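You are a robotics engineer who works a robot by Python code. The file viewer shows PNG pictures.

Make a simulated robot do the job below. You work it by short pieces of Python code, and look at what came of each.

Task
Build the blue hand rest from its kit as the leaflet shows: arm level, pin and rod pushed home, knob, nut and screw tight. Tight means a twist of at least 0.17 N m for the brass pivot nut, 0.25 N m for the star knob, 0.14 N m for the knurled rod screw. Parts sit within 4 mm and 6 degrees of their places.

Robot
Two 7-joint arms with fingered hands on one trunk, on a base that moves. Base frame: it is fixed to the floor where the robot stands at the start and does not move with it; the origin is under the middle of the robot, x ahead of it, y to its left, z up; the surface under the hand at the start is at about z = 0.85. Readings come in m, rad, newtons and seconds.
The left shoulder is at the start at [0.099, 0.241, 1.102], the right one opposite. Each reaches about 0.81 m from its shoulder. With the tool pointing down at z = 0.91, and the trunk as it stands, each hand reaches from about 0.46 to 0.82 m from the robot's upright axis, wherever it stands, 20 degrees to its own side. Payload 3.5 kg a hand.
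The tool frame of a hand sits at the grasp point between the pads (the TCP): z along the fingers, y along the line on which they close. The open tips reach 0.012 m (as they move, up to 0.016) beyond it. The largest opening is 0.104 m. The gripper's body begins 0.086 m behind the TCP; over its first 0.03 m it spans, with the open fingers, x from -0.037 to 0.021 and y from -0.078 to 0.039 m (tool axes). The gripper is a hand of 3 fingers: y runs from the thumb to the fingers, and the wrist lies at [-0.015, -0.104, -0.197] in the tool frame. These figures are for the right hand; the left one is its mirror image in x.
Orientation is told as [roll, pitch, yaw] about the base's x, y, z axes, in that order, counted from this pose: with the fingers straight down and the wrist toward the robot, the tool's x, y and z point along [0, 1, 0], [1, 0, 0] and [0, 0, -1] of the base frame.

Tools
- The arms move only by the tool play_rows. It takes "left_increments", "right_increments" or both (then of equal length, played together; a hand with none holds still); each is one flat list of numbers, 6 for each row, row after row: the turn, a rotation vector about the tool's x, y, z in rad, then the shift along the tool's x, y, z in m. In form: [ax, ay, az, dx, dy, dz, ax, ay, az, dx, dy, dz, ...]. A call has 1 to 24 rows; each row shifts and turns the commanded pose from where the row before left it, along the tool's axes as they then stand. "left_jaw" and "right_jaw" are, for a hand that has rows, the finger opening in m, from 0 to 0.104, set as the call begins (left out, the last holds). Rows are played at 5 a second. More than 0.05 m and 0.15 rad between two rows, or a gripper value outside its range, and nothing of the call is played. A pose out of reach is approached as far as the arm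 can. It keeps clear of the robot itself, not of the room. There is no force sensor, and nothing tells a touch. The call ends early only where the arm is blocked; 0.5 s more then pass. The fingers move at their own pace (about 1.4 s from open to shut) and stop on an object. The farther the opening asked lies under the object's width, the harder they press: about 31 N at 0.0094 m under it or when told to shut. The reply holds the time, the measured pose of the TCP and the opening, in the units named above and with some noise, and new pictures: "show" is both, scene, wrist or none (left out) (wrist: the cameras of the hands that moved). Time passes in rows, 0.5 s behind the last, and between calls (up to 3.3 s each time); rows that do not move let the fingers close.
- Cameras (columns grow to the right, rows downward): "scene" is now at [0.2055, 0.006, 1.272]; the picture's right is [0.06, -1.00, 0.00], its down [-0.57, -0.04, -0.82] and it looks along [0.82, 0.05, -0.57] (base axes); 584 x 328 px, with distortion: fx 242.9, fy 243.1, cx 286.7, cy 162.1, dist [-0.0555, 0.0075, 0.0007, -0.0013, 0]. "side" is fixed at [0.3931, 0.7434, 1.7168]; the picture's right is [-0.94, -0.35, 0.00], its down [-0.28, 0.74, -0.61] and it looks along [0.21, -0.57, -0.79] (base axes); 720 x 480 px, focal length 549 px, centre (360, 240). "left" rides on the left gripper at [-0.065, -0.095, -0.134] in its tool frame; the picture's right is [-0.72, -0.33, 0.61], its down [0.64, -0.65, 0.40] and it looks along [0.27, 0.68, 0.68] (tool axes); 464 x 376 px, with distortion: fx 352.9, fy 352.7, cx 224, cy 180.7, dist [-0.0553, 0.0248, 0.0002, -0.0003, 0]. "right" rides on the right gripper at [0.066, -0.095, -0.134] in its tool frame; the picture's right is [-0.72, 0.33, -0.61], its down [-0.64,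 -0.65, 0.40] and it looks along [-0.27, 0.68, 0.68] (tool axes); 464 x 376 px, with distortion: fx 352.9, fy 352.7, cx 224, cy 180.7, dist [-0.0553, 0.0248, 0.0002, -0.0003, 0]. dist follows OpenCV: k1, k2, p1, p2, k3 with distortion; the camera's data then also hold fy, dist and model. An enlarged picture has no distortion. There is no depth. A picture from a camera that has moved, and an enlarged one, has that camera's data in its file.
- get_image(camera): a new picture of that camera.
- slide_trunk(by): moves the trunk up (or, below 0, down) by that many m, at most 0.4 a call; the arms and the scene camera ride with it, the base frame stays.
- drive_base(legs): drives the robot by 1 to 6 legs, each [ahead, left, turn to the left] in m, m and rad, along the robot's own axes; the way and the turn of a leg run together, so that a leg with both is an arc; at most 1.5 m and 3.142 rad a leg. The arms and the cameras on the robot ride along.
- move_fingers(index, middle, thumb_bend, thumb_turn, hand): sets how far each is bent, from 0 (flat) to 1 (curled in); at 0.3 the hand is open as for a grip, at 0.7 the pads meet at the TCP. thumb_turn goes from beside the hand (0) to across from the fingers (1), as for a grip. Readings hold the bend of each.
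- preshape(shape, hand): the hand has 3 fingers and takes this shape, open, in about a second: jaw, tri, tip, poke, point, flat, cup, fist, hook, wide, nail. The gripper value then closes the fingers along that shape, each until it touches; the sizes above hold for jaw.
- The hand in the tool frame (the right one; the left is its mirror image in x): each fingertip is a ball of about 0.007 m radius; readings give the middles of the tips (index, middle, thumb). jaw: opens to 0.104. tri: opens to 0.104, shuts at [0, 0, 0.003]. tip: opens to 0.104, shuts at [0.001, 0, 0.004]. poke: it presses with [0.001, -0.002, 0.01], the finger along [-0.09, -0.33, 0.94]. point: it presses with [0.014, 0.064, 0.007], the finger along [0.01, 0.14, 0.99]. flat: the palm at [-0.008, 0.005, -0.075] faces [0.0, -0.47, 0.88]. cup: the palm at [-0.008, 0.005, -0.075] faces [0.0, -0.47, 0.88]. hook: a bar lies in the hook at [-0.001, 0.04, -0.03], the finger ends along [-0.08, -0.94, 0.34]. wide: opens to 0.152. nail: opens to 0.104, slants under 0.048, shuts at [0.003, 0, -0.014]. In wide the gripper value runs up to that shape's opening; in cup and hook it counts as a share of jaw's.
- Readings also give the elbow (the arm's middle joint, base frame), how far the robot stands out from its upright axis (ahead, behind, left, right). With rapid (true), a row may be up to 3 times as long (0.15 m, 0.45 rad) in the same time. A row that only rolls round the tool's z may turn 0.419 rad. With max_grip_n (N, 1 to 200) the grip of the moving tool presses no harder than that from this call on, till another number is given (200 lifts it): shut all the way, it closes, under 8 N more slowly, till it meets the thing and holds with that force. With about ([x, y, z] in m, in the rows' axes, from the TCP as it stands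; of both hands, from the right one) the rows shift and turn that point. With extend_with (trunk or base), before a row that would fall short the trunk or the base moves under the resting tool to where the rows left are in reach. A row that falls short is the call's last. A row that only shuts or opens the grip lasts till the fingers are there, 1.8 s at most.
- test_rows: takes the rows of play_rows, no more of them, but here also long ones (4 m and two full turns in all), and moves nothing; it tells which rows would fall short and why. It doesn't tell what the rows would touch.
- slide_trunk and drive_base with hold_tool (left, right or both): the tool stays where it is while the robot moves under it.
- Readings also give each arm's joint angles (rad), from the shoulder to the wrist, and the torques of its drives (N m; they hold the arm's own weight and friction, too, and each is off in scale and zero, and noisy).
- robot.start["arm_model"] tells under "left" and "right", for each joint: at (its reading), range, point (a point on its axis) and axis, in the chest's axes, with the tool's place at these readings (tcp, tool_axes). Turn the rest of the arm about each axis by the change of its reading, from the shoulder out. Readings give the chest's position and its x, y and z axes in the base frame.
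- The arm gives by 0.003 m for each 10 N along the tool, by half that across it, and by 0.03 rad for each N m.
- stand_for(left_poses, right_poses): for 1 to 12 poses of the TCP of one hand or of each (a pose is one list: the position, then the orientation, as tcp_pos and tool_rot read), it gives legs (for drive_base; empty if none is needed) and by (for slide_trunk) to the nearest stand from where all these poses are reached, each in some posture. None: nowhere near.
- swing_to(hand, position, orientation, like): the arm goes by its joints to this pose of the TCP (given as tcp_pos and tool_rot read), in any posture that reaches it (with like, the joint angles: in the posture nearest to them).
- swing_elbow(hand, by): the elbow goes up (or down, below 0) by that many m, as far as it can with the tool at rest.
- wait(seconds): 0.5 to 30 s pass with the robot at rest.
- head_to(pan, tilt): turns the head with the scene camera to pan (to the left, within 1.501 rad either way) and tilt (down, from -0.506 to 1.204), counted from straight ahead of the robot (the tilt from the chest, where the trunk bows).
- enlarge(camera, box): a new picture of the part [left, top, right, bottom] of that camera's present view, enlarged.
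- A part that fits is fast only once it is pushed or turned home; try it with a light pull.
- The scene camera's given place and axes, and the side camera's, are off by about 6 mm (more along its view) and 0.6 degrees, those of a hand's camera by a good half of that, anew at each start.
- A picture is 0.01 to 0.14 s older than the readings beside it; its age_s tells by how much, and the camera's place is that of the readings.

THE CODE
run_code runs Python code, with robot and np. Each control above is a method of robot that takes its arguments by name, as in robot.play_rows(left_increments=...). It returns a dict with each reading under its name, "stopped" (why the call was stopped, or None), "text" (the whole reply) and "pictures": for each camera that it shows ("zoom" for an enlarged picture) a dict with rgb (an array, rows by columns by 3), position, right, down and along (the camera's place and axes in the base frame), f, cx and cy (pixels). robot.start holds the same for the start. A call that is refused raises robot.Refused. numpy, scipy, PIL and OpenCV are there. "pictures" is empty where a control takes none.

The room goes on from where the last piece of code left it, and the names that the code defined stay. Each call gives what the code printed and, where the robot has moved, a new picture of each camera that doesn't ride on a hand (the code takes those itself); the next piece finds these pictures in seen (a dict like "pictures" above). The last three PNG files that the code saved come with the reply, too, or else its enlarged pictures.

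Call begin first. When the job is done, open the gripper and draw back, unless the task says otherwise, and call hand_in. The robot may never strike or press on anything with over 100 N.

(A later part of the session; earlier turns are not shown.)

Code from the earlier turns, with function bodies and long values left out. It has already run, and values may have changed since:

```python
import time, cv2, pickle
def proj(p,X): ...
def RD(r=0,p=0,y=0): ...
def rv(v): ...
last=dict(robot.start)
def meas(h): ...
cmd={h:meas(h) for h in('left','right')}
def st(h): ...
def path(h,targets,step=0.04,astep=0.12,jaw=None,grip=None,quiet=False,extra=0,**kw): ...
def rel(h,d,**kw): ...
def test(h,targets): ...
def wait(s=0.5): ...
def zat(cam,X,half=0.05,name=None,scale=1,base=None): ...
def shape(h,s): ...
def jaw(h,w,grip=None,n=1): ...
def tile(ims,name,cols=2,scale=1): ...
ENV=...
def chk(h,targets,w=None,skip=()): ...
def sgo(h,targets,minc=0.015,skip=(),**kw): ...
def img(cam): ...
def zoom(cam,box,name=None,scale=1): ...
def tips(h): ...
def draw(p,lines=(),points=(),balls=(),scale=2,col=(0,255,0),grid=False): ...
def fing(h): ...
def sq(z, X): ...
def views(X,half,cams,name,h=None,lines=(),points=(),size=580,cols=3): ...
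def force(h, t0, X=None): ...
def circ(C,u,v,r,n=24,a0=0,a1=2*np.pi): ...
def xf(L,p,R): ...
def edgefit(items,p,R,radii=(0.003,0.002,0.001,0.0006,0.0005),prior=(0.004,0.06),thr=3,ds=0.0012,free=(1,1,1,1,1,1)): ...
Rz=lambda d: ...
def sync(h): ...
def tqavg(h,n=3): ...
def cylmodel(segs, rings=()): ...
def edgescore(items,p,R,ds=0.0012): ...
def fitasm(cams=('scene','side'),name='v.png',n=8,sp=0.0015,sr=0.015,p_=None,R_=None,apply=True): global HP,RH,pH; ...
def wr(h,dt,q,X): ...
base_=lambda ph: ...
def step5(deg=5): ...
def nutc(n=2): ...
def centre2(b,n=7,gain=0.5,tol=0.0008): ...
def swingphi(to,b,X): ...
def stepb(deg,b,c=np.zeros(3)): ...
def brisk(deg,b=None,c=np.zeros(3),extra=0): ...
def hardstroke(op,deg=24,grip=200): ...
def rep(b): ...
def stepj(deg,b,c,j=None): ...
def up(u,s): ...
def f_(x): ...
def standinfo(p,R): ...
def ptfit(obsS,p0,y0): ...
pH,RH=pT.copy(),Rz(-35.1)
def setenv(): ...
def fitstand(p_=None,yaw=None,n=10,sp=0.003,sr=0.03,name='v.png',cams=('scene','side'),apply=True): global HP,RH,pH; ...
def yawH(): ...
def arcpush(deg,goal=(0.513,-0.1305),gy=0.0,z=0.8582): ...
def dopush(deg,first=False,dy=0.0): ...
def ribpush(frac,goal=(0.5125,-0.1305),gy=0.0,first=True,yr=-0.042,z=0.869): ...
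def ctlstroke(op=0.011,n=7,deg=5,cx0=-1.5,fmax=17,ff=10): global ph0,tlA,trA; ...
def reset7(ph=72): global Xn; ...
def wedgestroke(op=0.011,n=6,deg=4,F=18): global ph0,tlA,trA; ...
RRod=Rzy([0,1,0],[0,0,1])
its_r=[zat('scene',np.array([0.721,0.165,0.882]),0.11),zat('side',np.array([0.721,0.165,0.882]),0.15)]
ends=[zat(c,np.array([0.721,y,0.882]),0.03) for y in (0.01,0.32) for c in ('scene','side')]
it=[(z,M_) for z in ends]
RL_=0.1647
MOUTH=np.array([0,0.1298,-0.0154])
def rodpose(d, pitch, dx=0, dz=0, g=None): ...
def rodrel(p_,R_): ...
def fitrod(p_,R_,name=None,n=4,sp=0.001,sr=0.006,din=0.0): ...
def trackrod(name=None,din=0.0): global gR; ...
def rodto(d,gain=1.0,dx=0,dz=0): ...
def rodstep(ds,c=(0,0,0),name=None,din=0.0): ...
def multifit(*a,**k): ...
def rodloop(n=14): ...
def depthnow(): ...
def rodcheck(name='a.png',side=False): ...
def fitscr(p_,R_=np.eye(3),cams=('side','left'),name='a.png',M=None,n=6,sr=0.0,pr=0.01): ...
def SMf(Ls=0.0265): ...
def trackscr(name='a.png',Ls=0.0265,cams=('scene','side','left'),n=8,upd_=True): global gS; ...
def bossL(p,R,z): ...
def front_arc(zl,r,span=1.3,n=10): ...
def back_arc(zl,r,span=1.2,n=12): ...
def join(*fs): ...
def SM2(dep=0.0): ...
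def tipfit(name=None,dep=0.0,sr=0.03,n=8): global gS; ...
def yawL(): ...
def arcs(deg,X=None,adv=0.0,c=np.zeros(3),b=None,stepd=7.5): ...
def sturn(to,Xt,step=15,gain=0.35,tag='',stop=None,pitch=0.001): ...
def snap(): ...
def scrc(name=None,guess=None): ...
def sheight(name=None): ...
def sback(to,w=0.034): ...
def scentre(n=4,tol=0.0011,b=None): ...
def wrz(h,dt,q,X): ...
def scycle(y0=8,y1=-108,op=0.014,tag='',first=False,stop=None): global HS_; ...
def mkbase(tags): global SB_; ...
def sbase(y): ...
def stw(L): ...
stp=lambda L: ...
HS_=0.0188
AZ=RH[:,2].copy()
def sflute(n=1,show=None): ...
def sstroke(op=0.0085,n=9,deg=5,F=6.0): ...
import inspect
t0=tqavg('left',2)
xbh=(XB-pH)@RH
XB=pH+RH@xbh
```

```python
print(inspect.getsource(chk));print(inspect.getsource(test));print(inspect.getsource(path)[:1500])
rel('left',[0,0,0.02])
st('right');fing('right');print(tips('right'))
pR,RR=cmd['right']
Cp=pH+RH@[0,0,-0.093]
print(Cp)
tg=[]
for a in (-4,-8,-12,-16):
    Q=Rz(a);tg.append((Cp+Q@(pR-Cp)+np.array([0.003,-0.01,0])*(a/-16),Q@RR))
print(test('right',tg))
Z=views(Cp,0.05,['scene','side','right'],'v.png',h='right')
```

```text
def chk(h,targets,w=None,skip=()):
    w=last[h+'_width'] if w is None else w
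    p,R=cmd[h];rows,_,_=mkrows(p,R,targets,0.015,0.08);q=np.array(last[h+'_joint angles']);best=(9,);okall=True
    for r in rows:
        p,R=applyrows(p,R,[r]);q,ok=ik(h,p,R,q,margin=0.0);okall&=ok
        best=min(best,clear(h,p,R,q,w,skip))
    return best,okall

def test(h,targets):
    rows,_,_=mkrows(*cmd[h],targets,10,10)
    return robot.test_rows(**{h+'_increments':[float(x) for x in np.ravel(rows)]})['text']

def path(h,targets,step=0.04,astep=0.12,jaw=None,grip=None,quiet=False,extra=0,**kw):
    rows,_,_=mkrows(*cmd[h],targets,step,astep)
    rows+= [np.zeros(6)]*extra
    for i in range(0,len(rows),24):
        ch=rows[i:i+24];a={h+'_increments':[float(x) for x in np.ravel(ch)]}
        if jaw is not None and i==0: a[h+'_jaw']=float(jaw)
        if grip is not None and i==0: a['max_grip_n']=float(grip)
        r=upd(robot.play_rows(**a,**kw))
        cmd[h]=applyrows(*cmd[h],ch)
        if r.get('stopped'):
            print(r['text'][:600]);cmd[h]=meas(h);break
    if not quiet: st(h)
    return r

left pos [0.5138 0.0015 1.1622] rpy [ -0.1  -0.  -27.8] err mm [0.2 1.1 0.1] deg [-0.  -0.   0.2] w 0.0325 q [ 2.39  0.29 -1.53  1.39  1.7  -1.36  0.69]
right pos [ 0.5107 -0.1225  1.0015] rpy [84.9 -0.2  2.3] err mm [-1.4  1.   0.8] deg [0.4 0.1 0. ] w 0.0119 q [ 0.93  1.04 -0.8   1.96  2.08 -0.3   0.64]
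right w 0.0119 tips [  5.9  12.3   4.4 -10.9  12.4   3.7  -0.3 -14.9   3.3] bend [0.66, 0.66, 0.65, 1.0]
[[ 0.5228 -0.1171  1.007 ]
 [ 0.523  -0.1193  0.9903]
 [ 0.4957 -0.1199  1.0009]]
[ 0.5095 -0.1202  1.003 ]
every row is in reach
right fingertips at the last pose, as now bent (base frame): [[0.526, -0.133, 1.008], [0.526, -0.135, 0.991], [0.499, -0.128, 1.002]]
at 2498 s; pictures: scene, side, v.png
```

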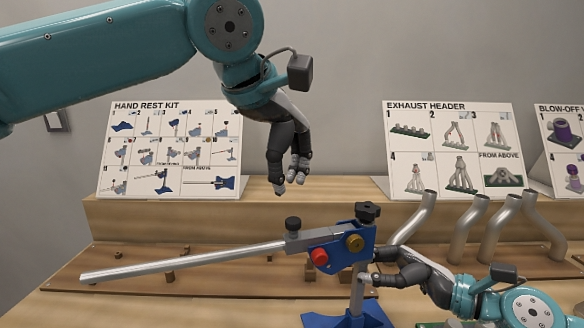

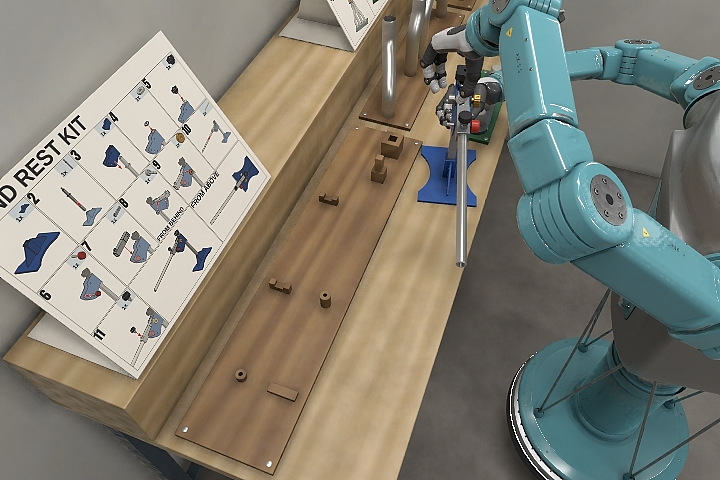

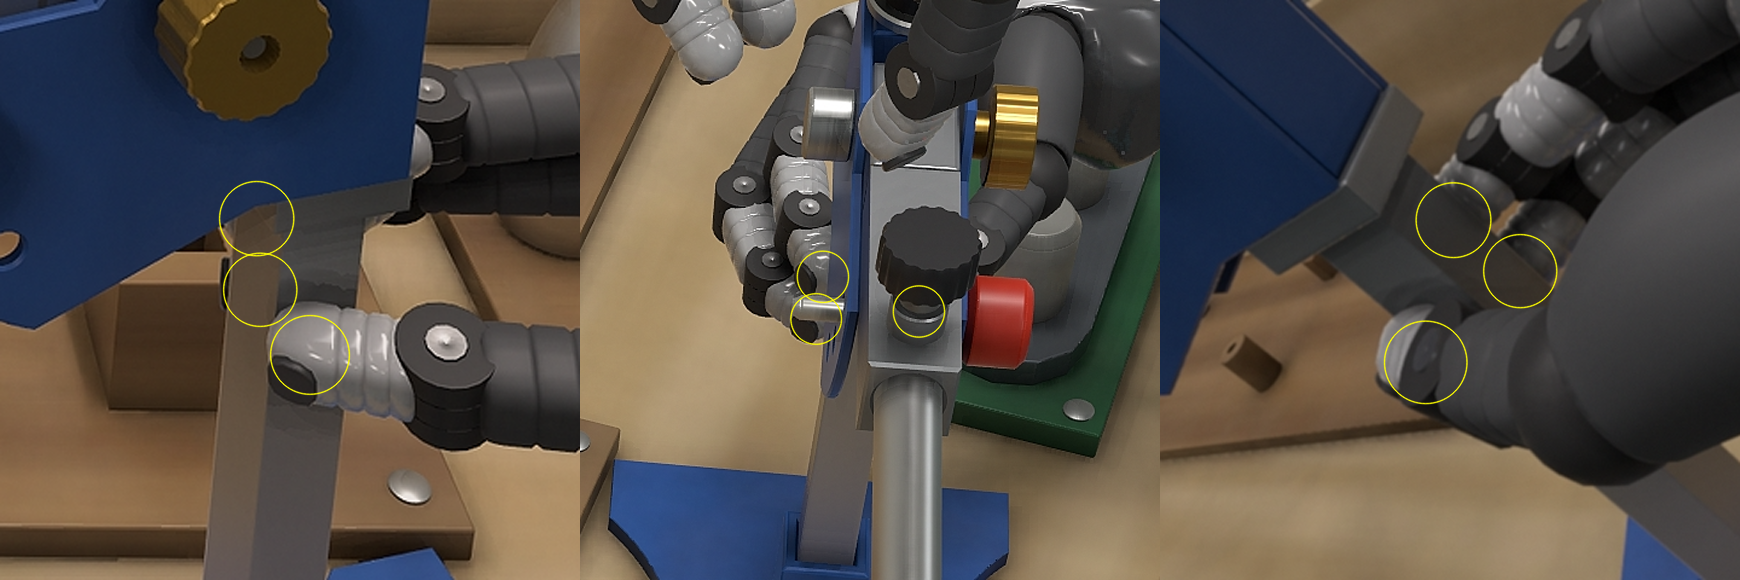

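```python
print(ENV.keys()); print(ENV.get('rodH'))
ENV.pop('rodH',None);setenv()
pRod,RRodW=rodcheck('a.png',side=True)
def rodpt(y):
    d=RRodW[:,2];s=(y-((pRod-pH)@RH)[1]);return pRod+d*s
for y in (0.2,0.24,0.28):
    X=rodpt(y)
    for yaw in (-20,-5,7):
        R=RD(0,0,yaw);p=X+R[:,1]*0.008+[0,0,0.003]
        Q=Rz(-14);p2=pH+Q@(p-pH)+[0.008,0,0]
        tg=[(np.r_[p[:2],1.16],R),(p,R),(p2,R),(p2+[0,0,0.07],R)]
        print(y,yaw,X.round(4),chk('left',tg,w=0.045),test('left',tg)[:110])
```

```text
dict_keys(['table', 'shelf', 'leaf1', 'leaf1b', 'leaf1c', 'leaf2', 'leaf2b', 'leaf2c', 'pipes', 'pipe1', 'green', 'pin', 'screw', 'holder', 'peg', 'pegb', 'rodH', 'sup1', 'sup2', 'S_post', 'S_knob', 'S_br0', 'S_br1', 'S_br2', 'S_br3', 'S_bl0', 'S_bl1', 'S_nut', 'S_pin', 'S_bolt', 'S_pint', 'S_rib0', 'S_rib1'])
([0.487, 0.0, 1.062], [0.517, 0.27, 1.092])
tip vs mouth mm [ -0.2 -71.8  -3.4] axis deg (x,z) [-0.11  1.11]
outer end vs mouth mm [ -0.8 257.5   3. ] world tilt deg 0.22 (432, 0.07)
0.2 -20 [0.4616 0.0752 1.0768] ((0.031, 'S_bl1', 3), True) every row is in reach
left fingertips at the last pose, as now bent (base frame): [[0.544, 0.061, 1.146], [0.5
0.2 -5 [0.4616 0.0752 1.0768] ((0.044, 'S_bl1', 3), True) every row is in reach
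left fingertips at the last pose, as now bent (base frame): [[0.548, 0.068, 1.146], [0.5
0.2 7 [0.4616 0.0752 1.0768] ((0.053, 'S_bl1', 5), True) every row is in reach
left fingertips at the last pose, as now bent (base frame): [[0.55, 0.074, 1.146], [0.54
0.24 -20 [0.452  0.1141 1.077 ] ((0.054, 'S_bl1', 2), True) every row is in reach
left fingertips at the last pose, as now bent (base frame): [[0.544, 0.101, 1.146], [0.5
0.24 -5 [0.452  0.1141 1.077 ] ((0.054, 'S_bl1', 2), True) every row is in reach
left fingertips at the last pose, as now bent (base frame): [[0.548, 0.108, 1.146], [0.5
0.24 7 [0.452  0.1141 1.077 ] ((0.054, 'S_bl1', 2), True) every row is in reach
left fingertips at the last pose, as now bent (base frame): [[0.551, 0.114, 1.146], [0.5
0.28 -20 [0.4425 0.1529 1.0772] ((0.055, 'S_bl1', 2), True) every row is in reach
left fingertips at the last pose, as now bent (base frame): [[0.544, 0.141, 1.146], [0.5
0.28 -5 [0.4425 0.1529 1.0772] ((0.055, 'S_bl1', 2), True) every row is in reach
left fingertips at the last pose, as now bent (base frame): [[0.549, 0.148, 1.146], [0.5
0.28 7 [0.4425 0.1529 1.0772] ((0.054, 'S_bl1', 2), True) every row is in reach
left fingertips at the last pose, as now bent (base frame): [[0.551, 0.154, 1.146], [0.5
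at 2498 s; pictures: scene, side, a.png
```

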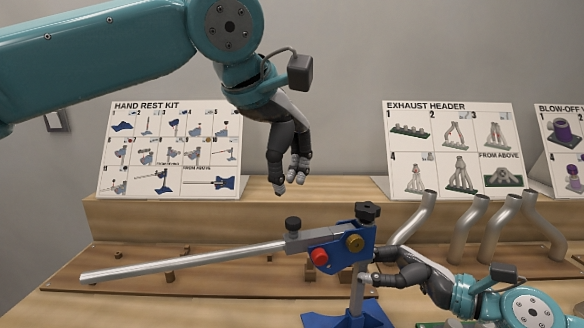

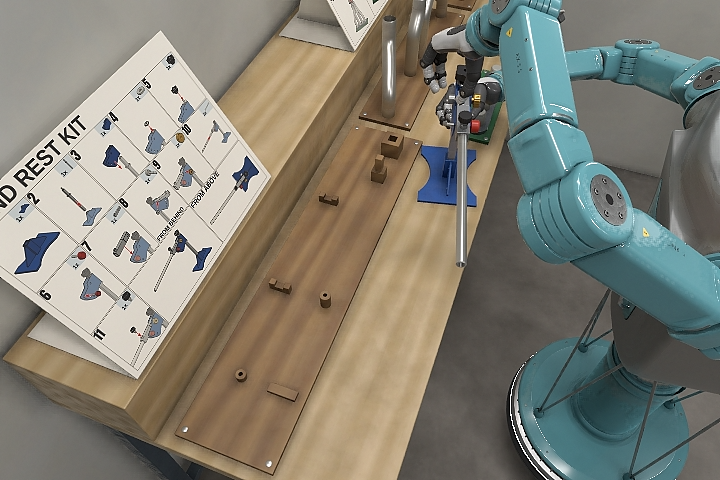

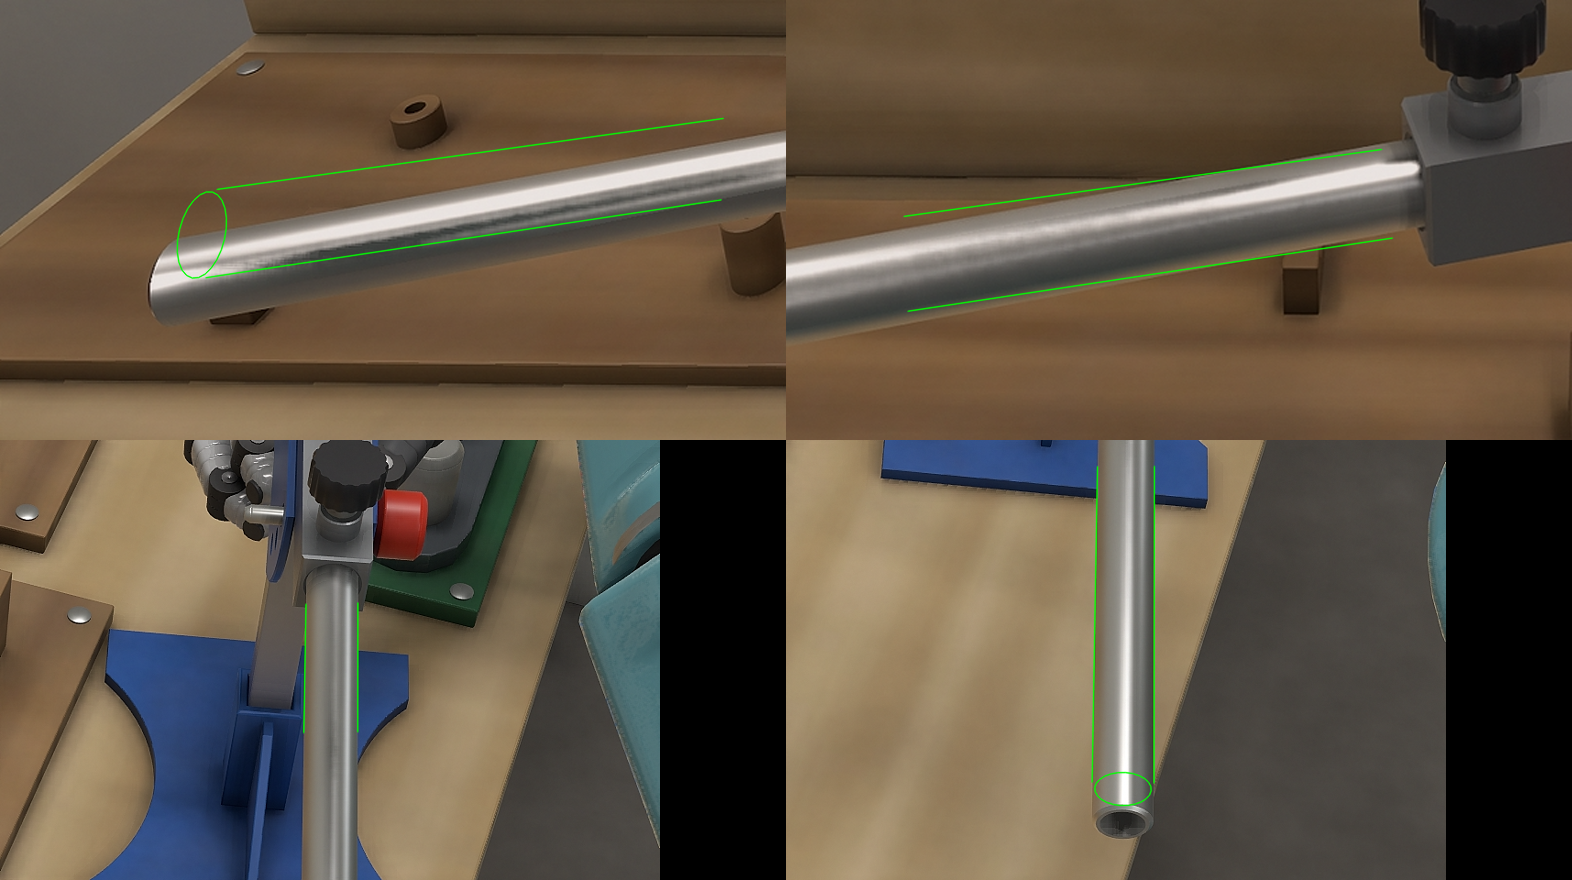

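```python
def rodcheck2(name='a.png',tilts=(-0.5,-1.0,-1.5,-2.0)):
    p0_=pH+RH@(MOUTH+[0,RL_-0.072,-0.003]);R0_=RH@RRod
    it=[(zat('scene',p0_+R0_[:,2]*0.13,0.04),cylmodel([(0.07,RL_-0.002,0.008)],[(RL_-0.0004,0.0078)])),(zat('scene',p0_+R0_[:,2]*-0.05,0.04),cylmodel([(-0.088,0.0,0.008)])),
        (zat('side',p0_+R0_[:,2]*-0.06,0.035),cylmodel([(-0.088,-0.03,0.008)])),(zat('side',p0_+R0_[:,2]*0.12,0.05),cylmodel([(0.05,RL_-0.002,0.008)],[(RL_,0.0073)]))]
    out=[]
    for t in tilts:
        Q=rv(RH[:,0]*np.radians(t));M=pH+RH@MOUTH
        p_=M+Q@RH@np.array([0,RL_-0.072,-0.0003]);R_=Q@R0_
        p,R,q=multifit(it,p_,R_,4,0.0007,0.004,C=(0,0,0),radii=(0.002,0.0012,0.0008,0.0005),prior=(0.005,0.03))
        out.append((edgescore(it,p,R),t,p,R,q))
    out.sort(key=lambda o:-o[0]);print([(round(o[0]),o[1]) for o in out]);_,_,p,R,q=out[0]
    tile([draw(z,xf(M(p,R,z),p,R),scale=440/z['rgb'].shape[0]) for z,M in it],name,2)
    rodrel(p,R);e=(p+R[:,2]*RL_-pH)@RH-MOUTH;print('outer end vs mouth mm',(e*1000).round(1),'world tilt deg',np.degrees(R[2,2]).round(2),q);return p,R
pRod,RRodW=rodcheck2()
print(MOUTH,RL_,rodpt(0.22))
```

```text
[(558, -2.0), (556, -1.5), (556, -1.0), (554, -0.5)]
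tip vs mouth mm [  0.3 -71.1   0.8] axis deg (x,z) [-0.41 -1.17]
outer end vs mouth mm [ -2.  258.3  -5.9] world tilt deg -2.06 (462, 0.03)
[ 0.      0.1298 -0.0154] 0.1647 [0.4565 0.0945 1.0747]
at 2498 s; pictures: a.png
```

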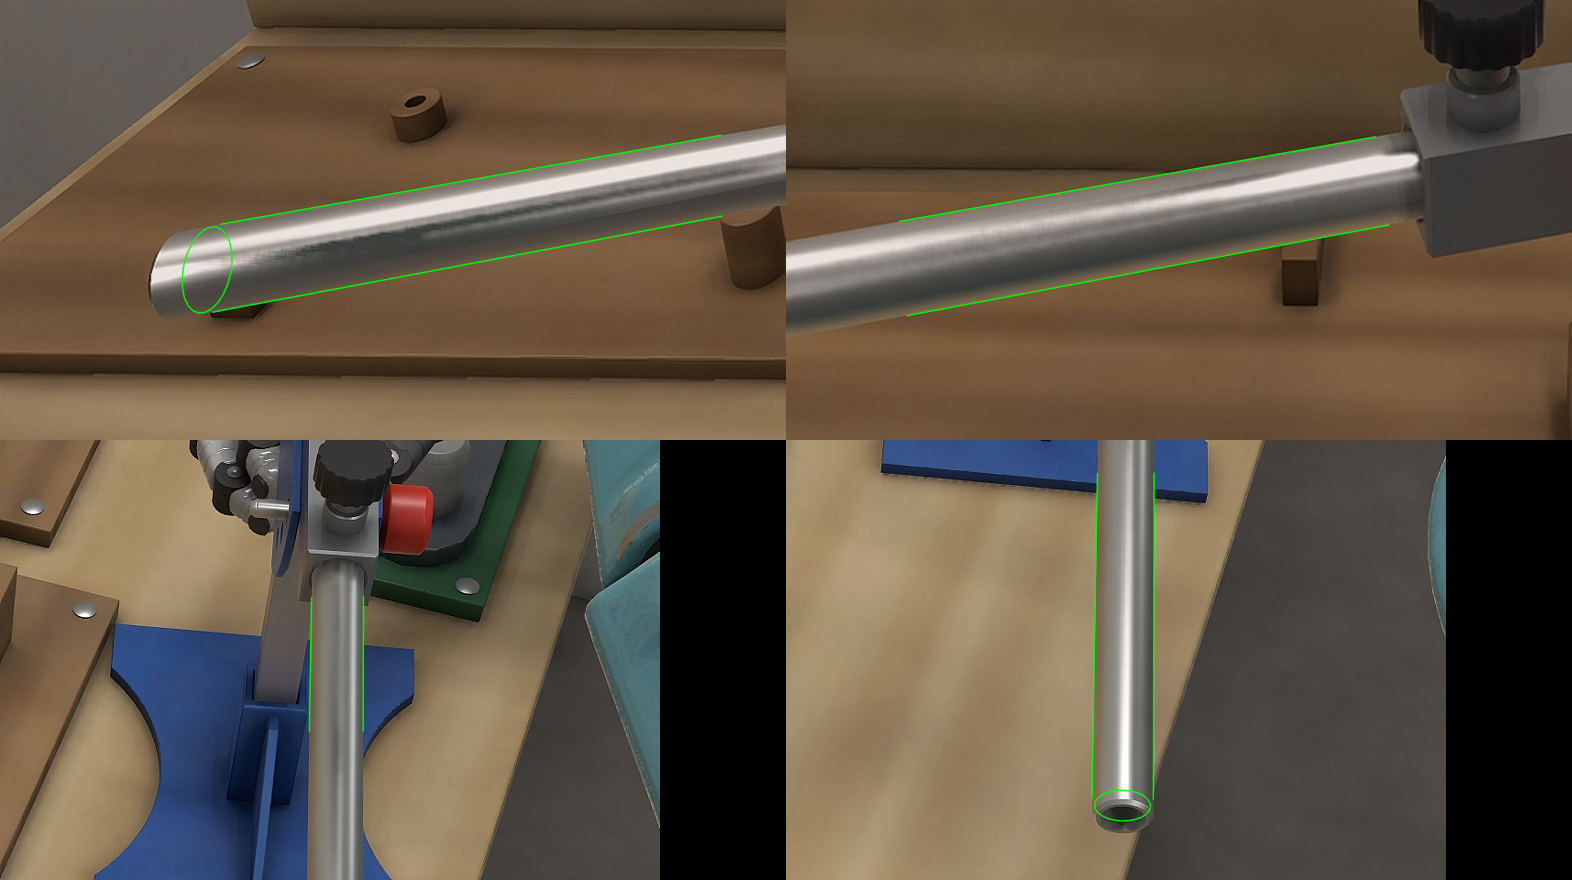

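```python
d=RRodW[:,2];E=pRod+d*RL_;Mo=pH+RH@MOUTH
o=[]
for X,nm in ((E,'end'),(Mo,'mouth')):
  for cam in ('scene','side'):
    z=zat(cam,X,0.03);L=[circ(X+d*s,RRodW[:,0],RRodW[:,1],0.008) for s in ((0,0.005,0.01) if nm=='end' else (0,))]
    o.append(draw(sq(z,X),L,scale=560/z['rgb'].shape[0]))
tile(o,'a.png',2)
```

```text
at 2498 s; pictures: a.png
```

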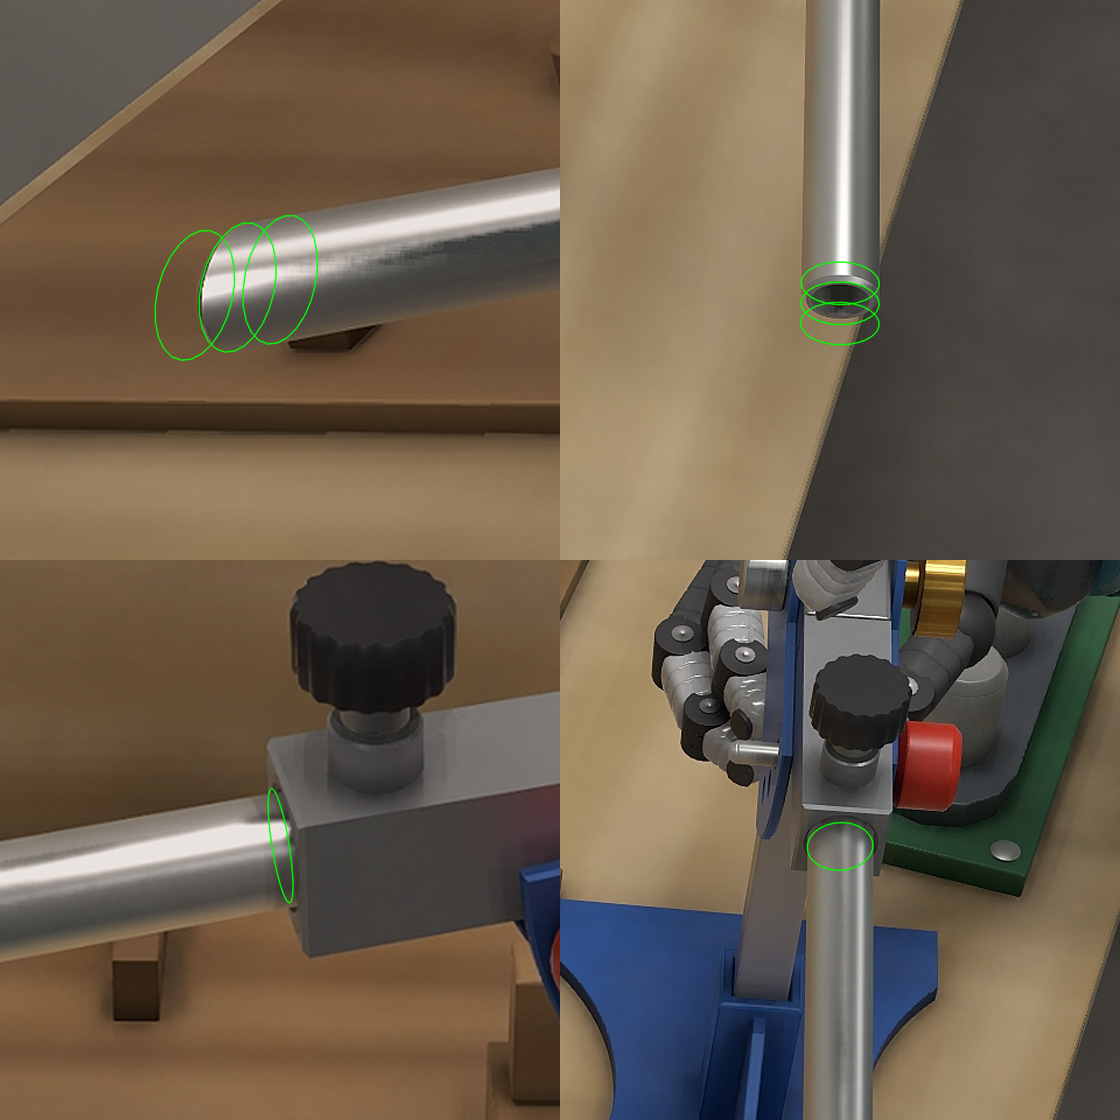

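```python
import os,glob,time
print(os.getcwd(),[(f,int(time.time()-os.path.getmtime(f))) for f in sorted(glob.glob('*.png'),key=os.path.getmtime)[-15:]])
def ispic(v): return isinstance(v,dict) and 'rgb' in v
names=[k for k,v in list(globals().items()) if ispic(v) or (isinstance(v,dict) and any(ispic(x) for x in v.values())) or (isinstance(v,(list,tuple)) and len(v) and (ispic(v[0]) or (isinstance(v[0],tuple) and len(v[0]) and ispic(v[0][0]))))]
print(names)
```

```text
/workdir/runs/start0 [('cal1.png', 14518), ('tips.png', 14457), ('m1.png', 14402), ('m2.png', 14400), ('m3.png', 14399), ('w.png', 6858), ('s3.png', 4893), ('s1.png', 4782), ('s2.png', 4781), ('p.png', 2952), ('l.png', 2828), ('b.png', 209), ('c.png', 205), ('v.png', 138), ('a.png', 23)]
['seen', 'S0', 'D0', 'sa', 'sb', 'sc', 'da', 'db', 'dc', 'z1', 'z2', 'z3', 'S', 'D', 'CAL', 'ref', 'z', 'b', 'zA', 'zB', 'Z', 'zs', 'zd', 'zs2', 'zd2', 'its', 'zlow', 'its2', 'obs', 'zb', 'zc', 'itsH', 'zs0', 'zsP', 'zp', 'zs_', 'zl', 'itsB', 'itsA', 'itsN', 'Z2', 'obsS', 'zl_', 'its_r', 'ends', 'it', 'zs2_']
at 2498 s; pictures: none, as the robot has not moved
```

```python
def rodend(name='a.png',offs=(0,0.002,0.004,0.006)):
    d=RRodW[:,2];E=pRod+d*RL_
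    it=[(zat('scene',E-d*0.012,0.03),cylmodel([(-0.035,-0.001,0.008)],[(-0.0004,0.0078)])),(zat('side',E-d*0.012,0.03),cylmodel([(-0.035,-0.001,0.008)],[(0,0.0073)]))]
    out=[]
    for o in offs:
        p,R,q=edgefit(it,E+d*o,RRodW,radii=(0.0015,0.001,0.0005),prior=(0.01,0.01),free=(1,1,1,0,0,0));out.append((edgescore(it,p,R),o,p))
    out.sort(key=lambda o:-o[0]);print([(round(s),o,((p-pH)@RH-MOUTH).round(4).tolist()) for s,o,p in out]);p=out[0][2]
    tile([draw(sq(z,p),xf(M(p,RRodW,z),p,RRodW),scale=700/z['rgb'].shape[0]) for z,M in it],name,2)
    return p
Eend=rodend()
print(Eend,np.linalg.norm(Eend-(pH+RH@MOUTH)))
print([ (k,type(v)) for k,v in [('ends',ends),('its_r',its_r),('it',it)]], [ (z['position'].round(3),z['rgb'].shape) for z,_ in it])
tile([np.ascontiguousarray(z['rgb']).astype(np.uint8) for z,_ in it][:4],'b.png',2)
```

```text
[(124, 0.004, [-0.0021, 0.2628, -0.006]), (123, 0.006, [-0.0021, 0.2634, -0.006]), (115, 0.002, [-0.0021, 0.2609, -0.006]), (107, 0, [-0.0021, 0.2588, -0.0059])]
[0.4144 0.2618 1.0685] 0.2628296546386477
[('ends', <class 'list'>), ('its_r', <class 'list'>), ('it', <class 'list'>)] [(array([0.173, 0.03 , 1.294]), (327, 584, 3)), (array([0.391, 0.743, 1.722]), (480, 720, 3)), (array([0.173, 0.03 , 1.294]), (327, 584, 3)), (array([0.391, 0.743, 1.722]), (480, 720, 3))]
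at 2498 s; pictures: a.png, b.png
```

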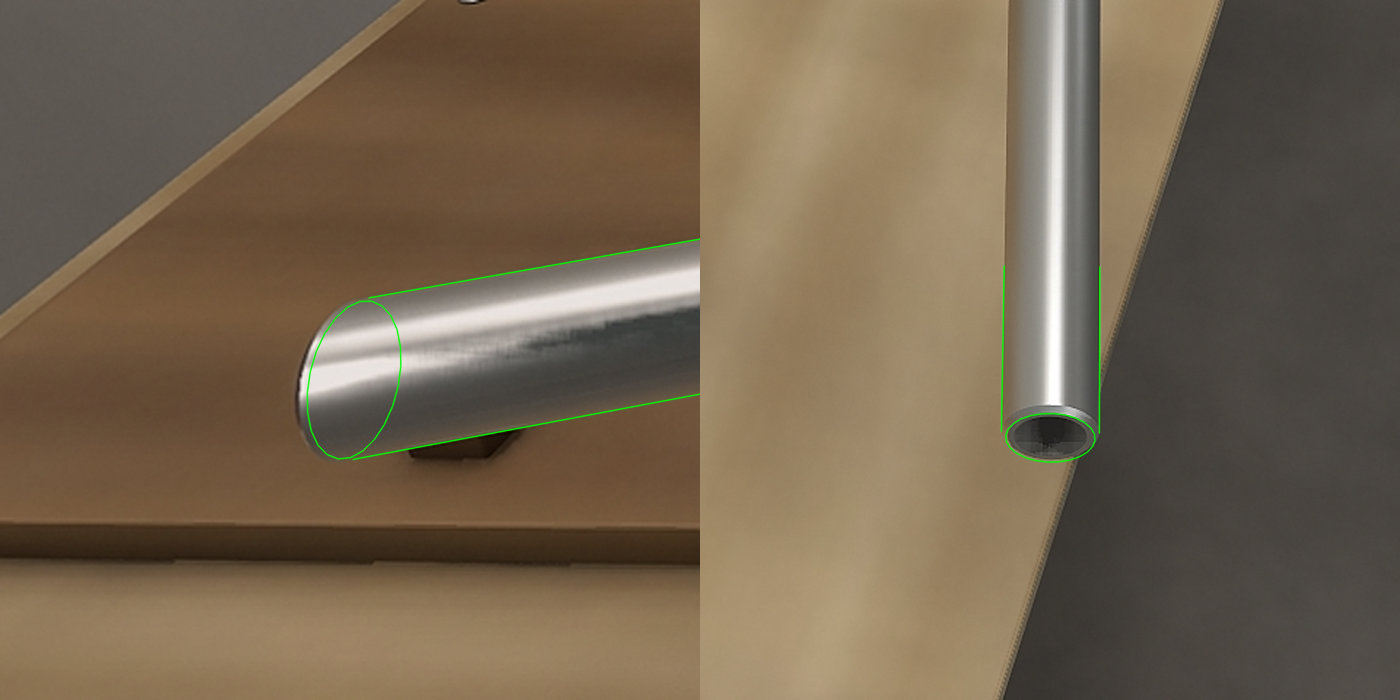

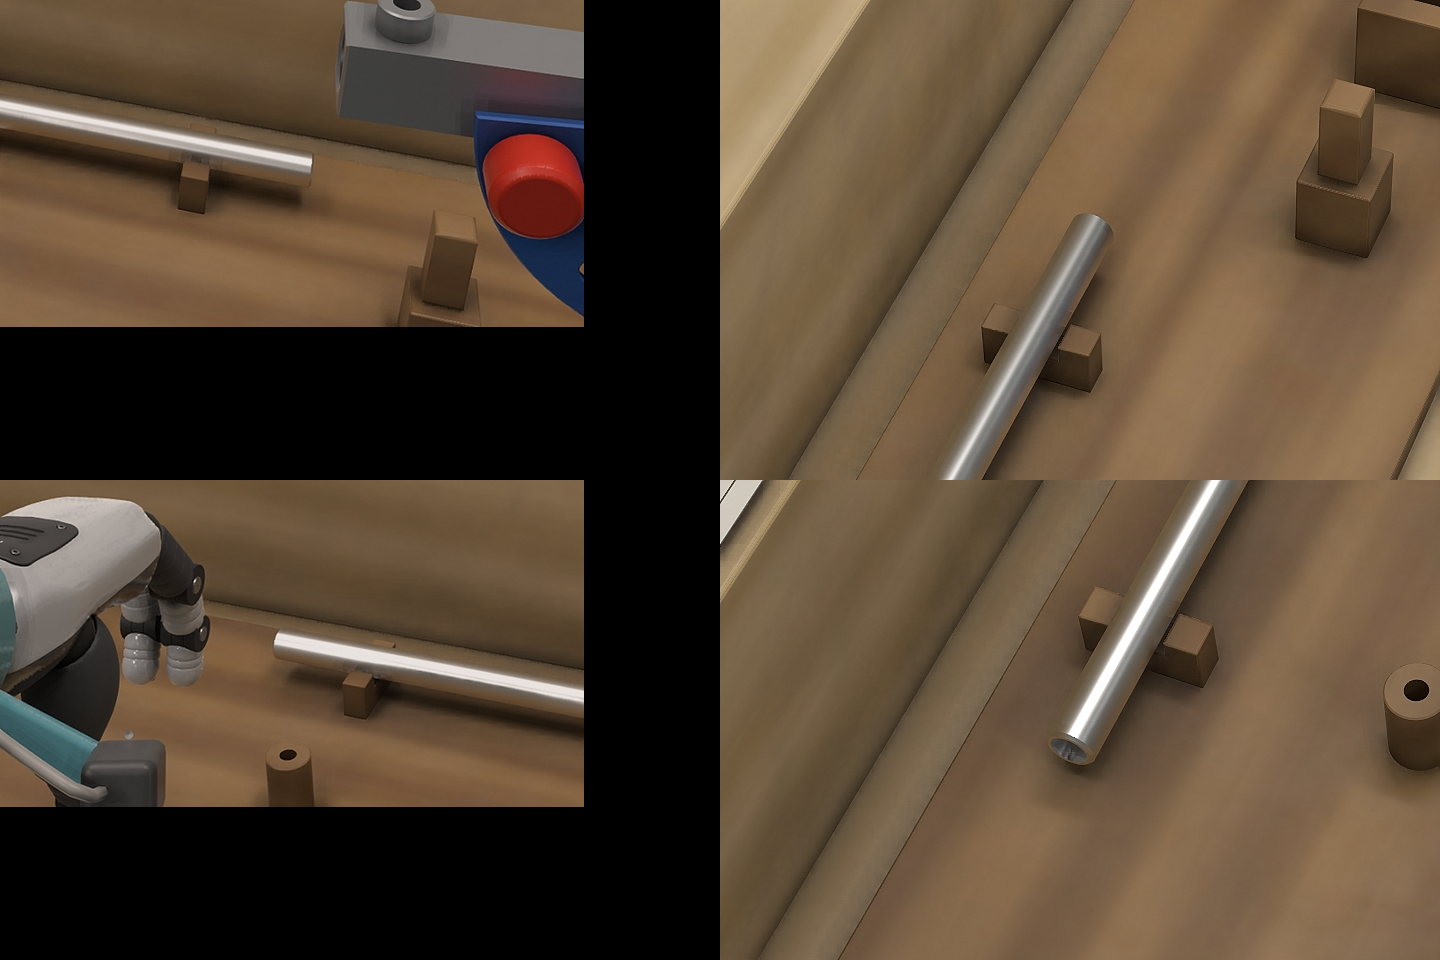

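```python
def shift(z0,z1,X,r=60):
    u=proj(z0,X)[0];x,y=int(u[0]),int(u[1]);H,W=z0['rgb'].shape[:2]
    sl=(slice(max(0,y-r),min(H,y+r)),slice(max(0,x-r),min(W,x+r)))
    a=cv2.GaussianBlur(z0['rgb'].astype(np.float32).mean(2),(0,0),1.2)[sl];b=cv2.GaussianBlur(z1['rgb'].astype(np.float32).mean(2),(0,0),1.2)[sl]
    M=np.eye(2,3,dtype=np.float32);_,M=cv2.findTransformECC(a,b,M,cv2.MOTION_TRANSLATION,(3,100,1e-6))
    return (M[:,2]/z0['f']*((X-z0['position'])@z0['along'])*1000).round(3)
bS=img('scene');bD=img('side')
def snap(): return [zat('scene',Eend,0.03,base=bS),zat('side',Eend,0.03,base=bD),zat('scene',pH+RH@MOUTH,0.03,base=bS)]
sn0=snap()
for k in range(2):
    wait(30);sn1=snap()
    print([shift(a,b,X,r).tolist() for a,b,X,r in zip(sn0,sn1,[Eend,Eend,pH+RH@MOUTH],[45,45,70])])
```

```text
[[-1.197, -1.358], [-2.348, 1.559], [-0.416, -0.604]]
[[-6.076, -0.183], [-2.743, 5.692], [-0.383, -0.595]]
at 2558 s; pictures: scene, side, 5782_zoom.png, 5783_zoom.png, 5784_zoom.png
```

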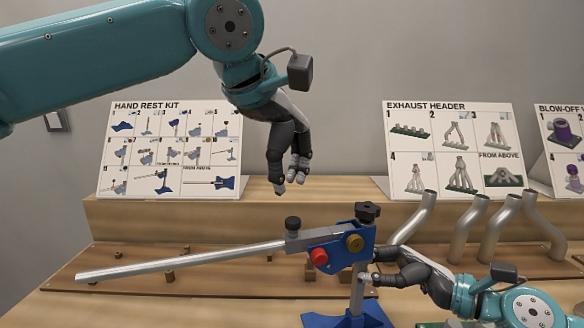

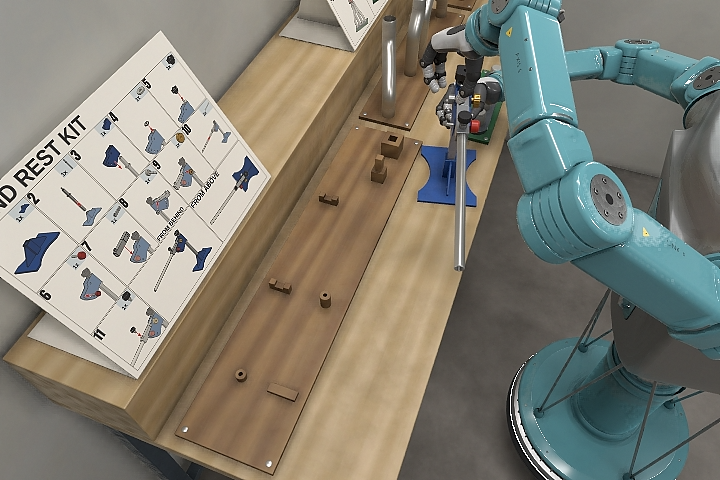

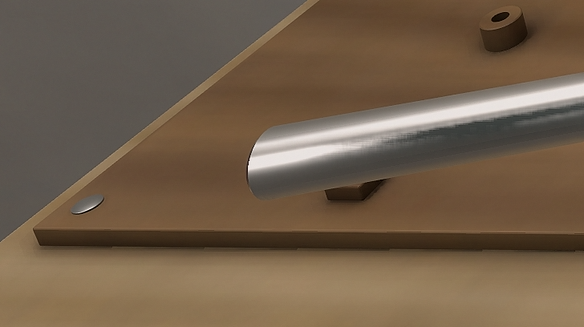

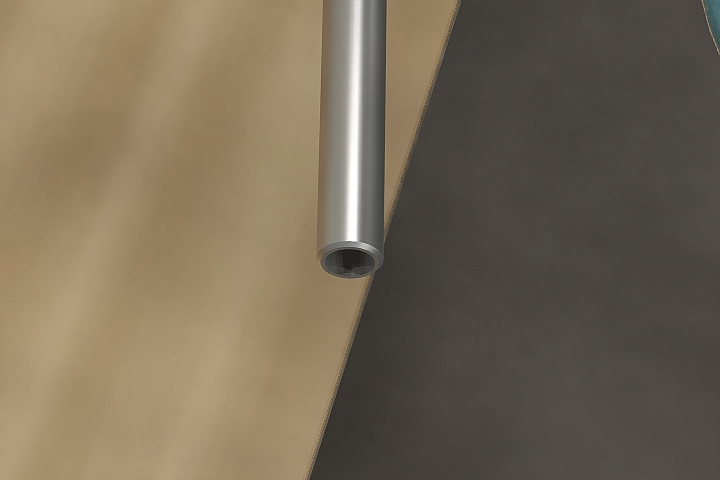

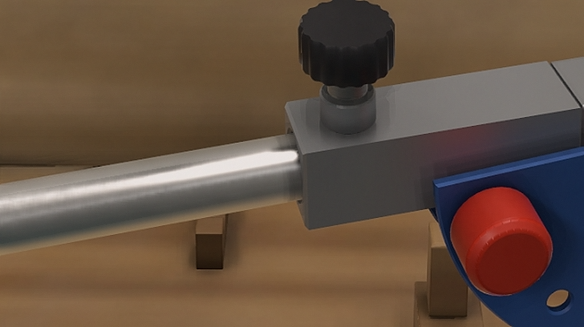

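```python
X=rodpt(0.245);RG=RD(0,0,14)
pG=X+[0,0,0.0025]
tg=[(np.r_[pG[:2],1.15],RG),(pG,RG)]
print(chk('left',tg,w=0.045),test('left',tg)[:200])
ok=sgo('left',tg[:1])
if ok:
    shape('left','jaw');jaw('left',0.045,grip=200)
    fitasm(name=None)
    pRod,RRodW=rodcheck2('b.png')
    Eend=rodend(offs=(0.004,0.008,0.010,0.012,0.014,0.017,0.02))
    print(last['time'] if 'time' in last else [k for k in last if 'time' in k])
```

```text
((0.053, 'S_bl1', 2), True) every row is in reach
left fingertips at the last pose, as now bent (base frame): [[0.476, 0.116, 1.072], [0.471, 0.133, 1.072], [0.428, 0.113, 1.073]]
left pos [0.452  0.1197 1.1499] rpy [-0.3 -0.2 14. ] err mm [ 1.6  0.9 -0.1] deg [-0.2 -0.3 -0. ] w 0.0325 q [ 2.6   0.54 -1.66  1.84  1.66 -1.66  1.49]
head [ 0.5093 -0.1186  1.096 ] [-0.94  0.01 13.24] (546, 0.21)
[(560, -1.5), (558, -1.0), (558, -0.5), (555, -2.0)]
tip vs mouth mm [  0.5 -70.2   0.8] axis deg (x,z) [-0.54 -1.18]
outer end vs mouth mm [ -2.6 259.1  -6. ] world tilt deg -2.11 (594, 0.01)
[(123, 0.01, [-0.0027, 0.2698, -0.0063]), (123, 0.012, [-0.0027, 0.2709, -0.0063]), (114, 0.008, [-0.0027, 0.2684, -0.0062]), (109, 0.004, [-0.0027, 0.2626, -0.0061]), (98, 0.014, [-0.0027, 0.2732, -0.0063]), (89, 0.017, [-0.0028, 0.2767, -0.0064]), (85, 0.02, [-0.0028, 0.2788, -0.0064])]
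[]
at 2563 s; pictures: scene, side, b.png, a.png
```

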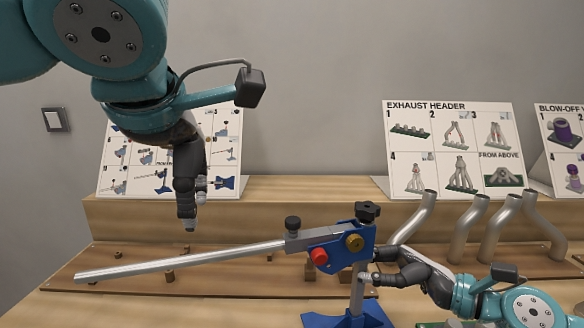

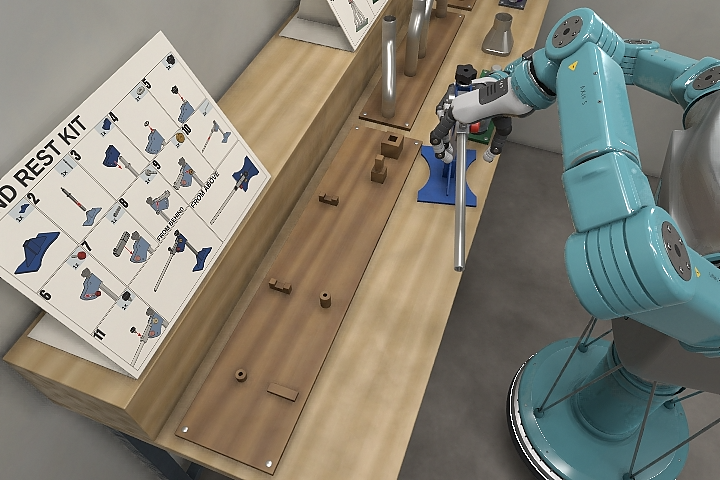

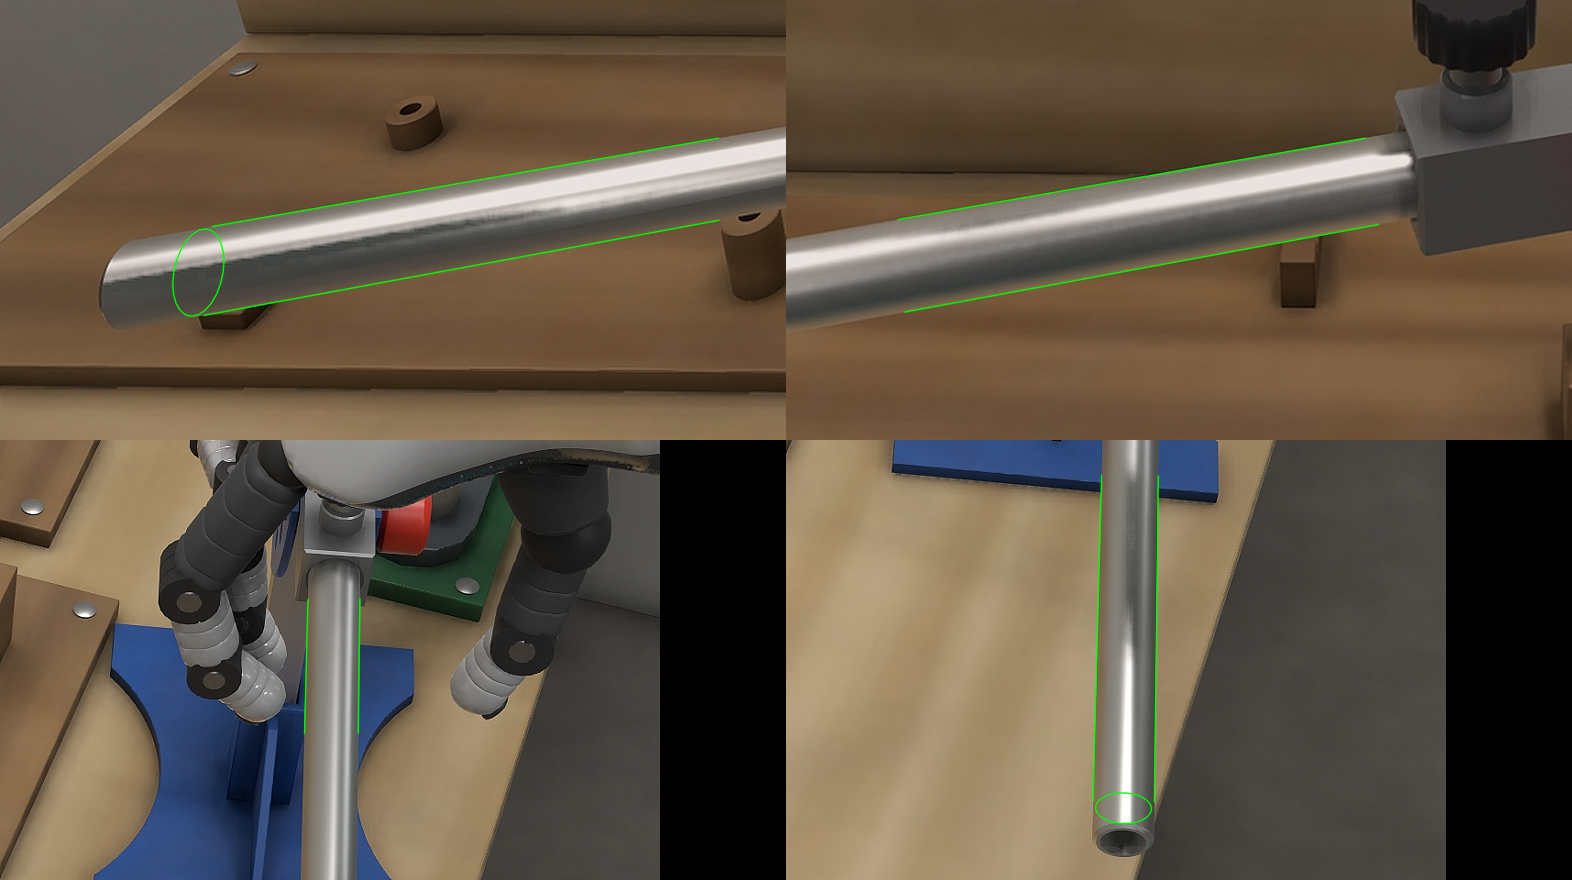

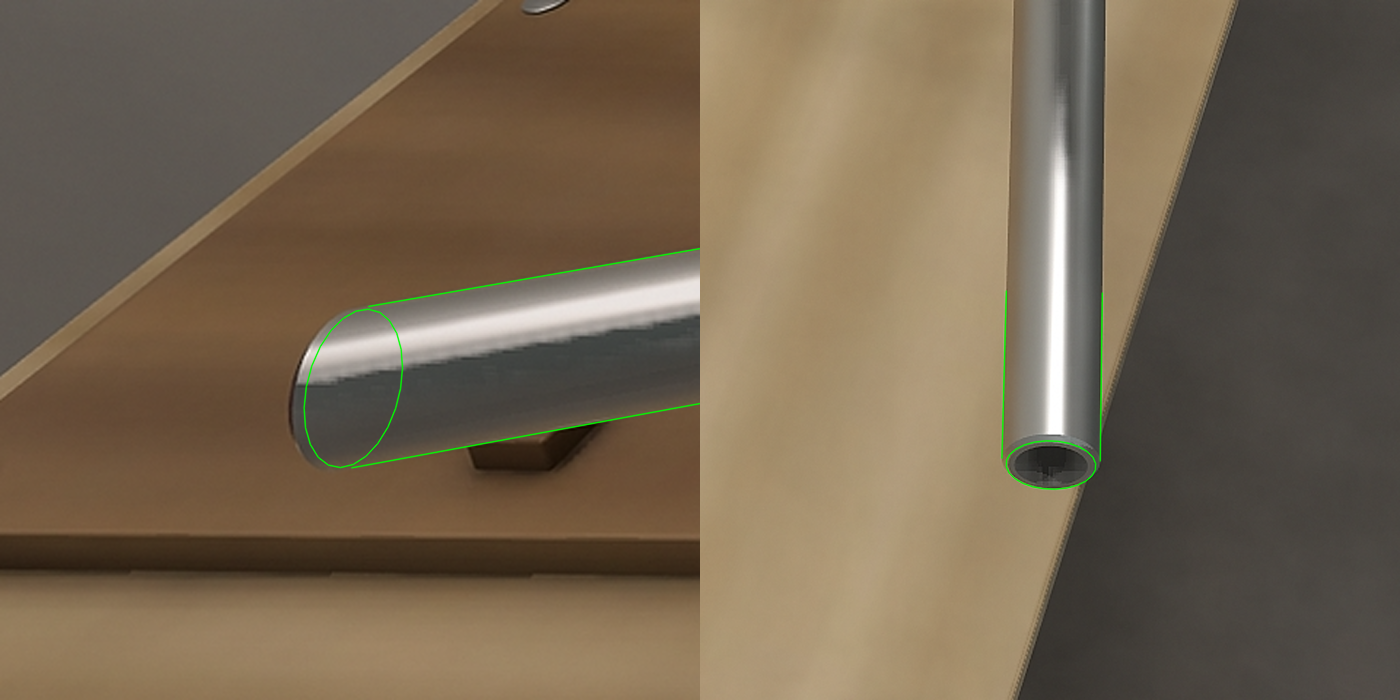

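```python
for nm,box in (('a.png',[110,295,190,365]),('b.png',[150,220,225,300]),('c.png',[185,110,245,175])):
    zoom('side',box,nm,2)
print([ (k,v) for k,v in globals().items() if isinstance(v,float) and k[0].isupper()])
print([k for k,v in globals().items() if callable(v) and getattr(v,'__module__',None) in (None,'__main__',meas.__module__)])
```

```text
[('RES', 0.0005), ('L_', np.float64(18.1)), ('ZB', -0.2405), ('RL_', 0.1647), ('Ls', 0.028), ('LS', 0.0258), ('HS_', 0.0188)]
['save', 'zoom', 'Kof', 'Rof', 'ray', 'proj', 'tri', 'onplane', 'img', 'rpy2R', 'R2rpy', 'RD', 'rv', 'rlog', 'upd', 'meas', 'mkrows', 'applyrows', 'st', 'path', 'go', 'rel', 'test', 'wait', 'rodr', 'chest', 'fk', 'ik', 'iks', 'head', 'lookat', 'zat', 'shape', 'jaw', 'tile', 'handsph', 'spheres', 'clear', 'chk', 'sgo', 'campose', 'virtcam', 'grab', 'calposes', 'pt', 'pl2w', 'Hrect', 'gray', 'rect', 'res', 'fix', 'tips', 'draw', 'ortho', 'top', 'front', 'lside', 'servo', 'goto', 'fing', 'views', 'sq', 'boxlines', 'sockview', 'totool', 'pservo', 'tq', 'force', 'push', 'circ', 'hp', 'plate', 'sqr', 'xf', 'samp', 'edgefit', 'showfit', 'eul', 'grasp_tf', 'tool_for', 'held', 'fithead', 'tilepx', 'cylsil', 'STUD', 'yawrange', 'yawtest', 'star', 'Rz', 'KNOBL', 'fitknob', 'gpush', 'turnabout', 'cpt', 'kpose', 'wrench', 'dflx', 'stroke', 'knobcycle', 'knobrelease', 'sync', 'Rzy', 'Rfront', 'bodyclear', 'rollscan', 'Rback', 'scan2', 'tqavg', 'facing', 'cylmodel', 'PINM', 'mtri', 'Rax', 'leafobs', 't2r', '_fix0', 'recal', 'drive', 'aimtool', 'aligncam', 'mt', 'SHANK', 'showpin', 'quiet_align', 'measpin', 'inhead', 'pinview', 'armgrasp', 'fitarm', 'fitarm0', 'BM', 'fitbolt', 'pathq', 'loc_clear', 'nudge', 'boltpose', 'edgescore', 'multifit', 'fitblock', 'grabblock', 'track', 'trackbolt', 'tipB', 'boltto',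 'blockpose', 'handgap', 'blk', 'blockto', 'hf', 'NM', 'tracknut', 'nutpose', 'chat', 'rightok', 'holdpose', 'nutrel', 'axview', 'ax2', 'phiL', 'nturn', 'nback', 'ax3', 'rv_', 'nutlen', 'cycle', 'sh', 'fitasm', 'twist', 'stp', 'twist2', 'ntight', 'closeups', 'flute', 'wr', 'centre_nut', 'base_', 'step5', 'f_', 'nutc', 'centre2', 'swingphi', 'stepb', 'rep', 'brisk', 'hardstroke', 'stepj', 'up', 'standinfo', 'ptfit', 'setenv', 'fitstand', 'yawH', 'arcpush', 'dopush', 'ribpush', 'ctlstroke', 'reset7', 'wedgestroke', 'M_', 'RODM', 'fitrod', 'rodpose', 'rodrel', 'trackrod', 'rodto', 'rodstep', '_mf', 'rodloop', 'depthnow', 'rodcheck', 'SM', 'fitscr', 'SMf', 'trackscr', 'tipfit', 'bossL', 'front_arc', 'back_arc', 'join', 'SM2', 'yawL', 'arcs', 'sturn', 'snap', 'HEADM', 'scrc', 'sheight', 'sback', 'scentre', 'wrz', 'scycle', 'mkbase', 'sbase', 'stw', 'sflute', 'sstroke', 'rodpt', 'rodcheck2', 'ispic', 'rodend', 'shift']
at 2563 s; pictures: a.png, b.png, c.png
```

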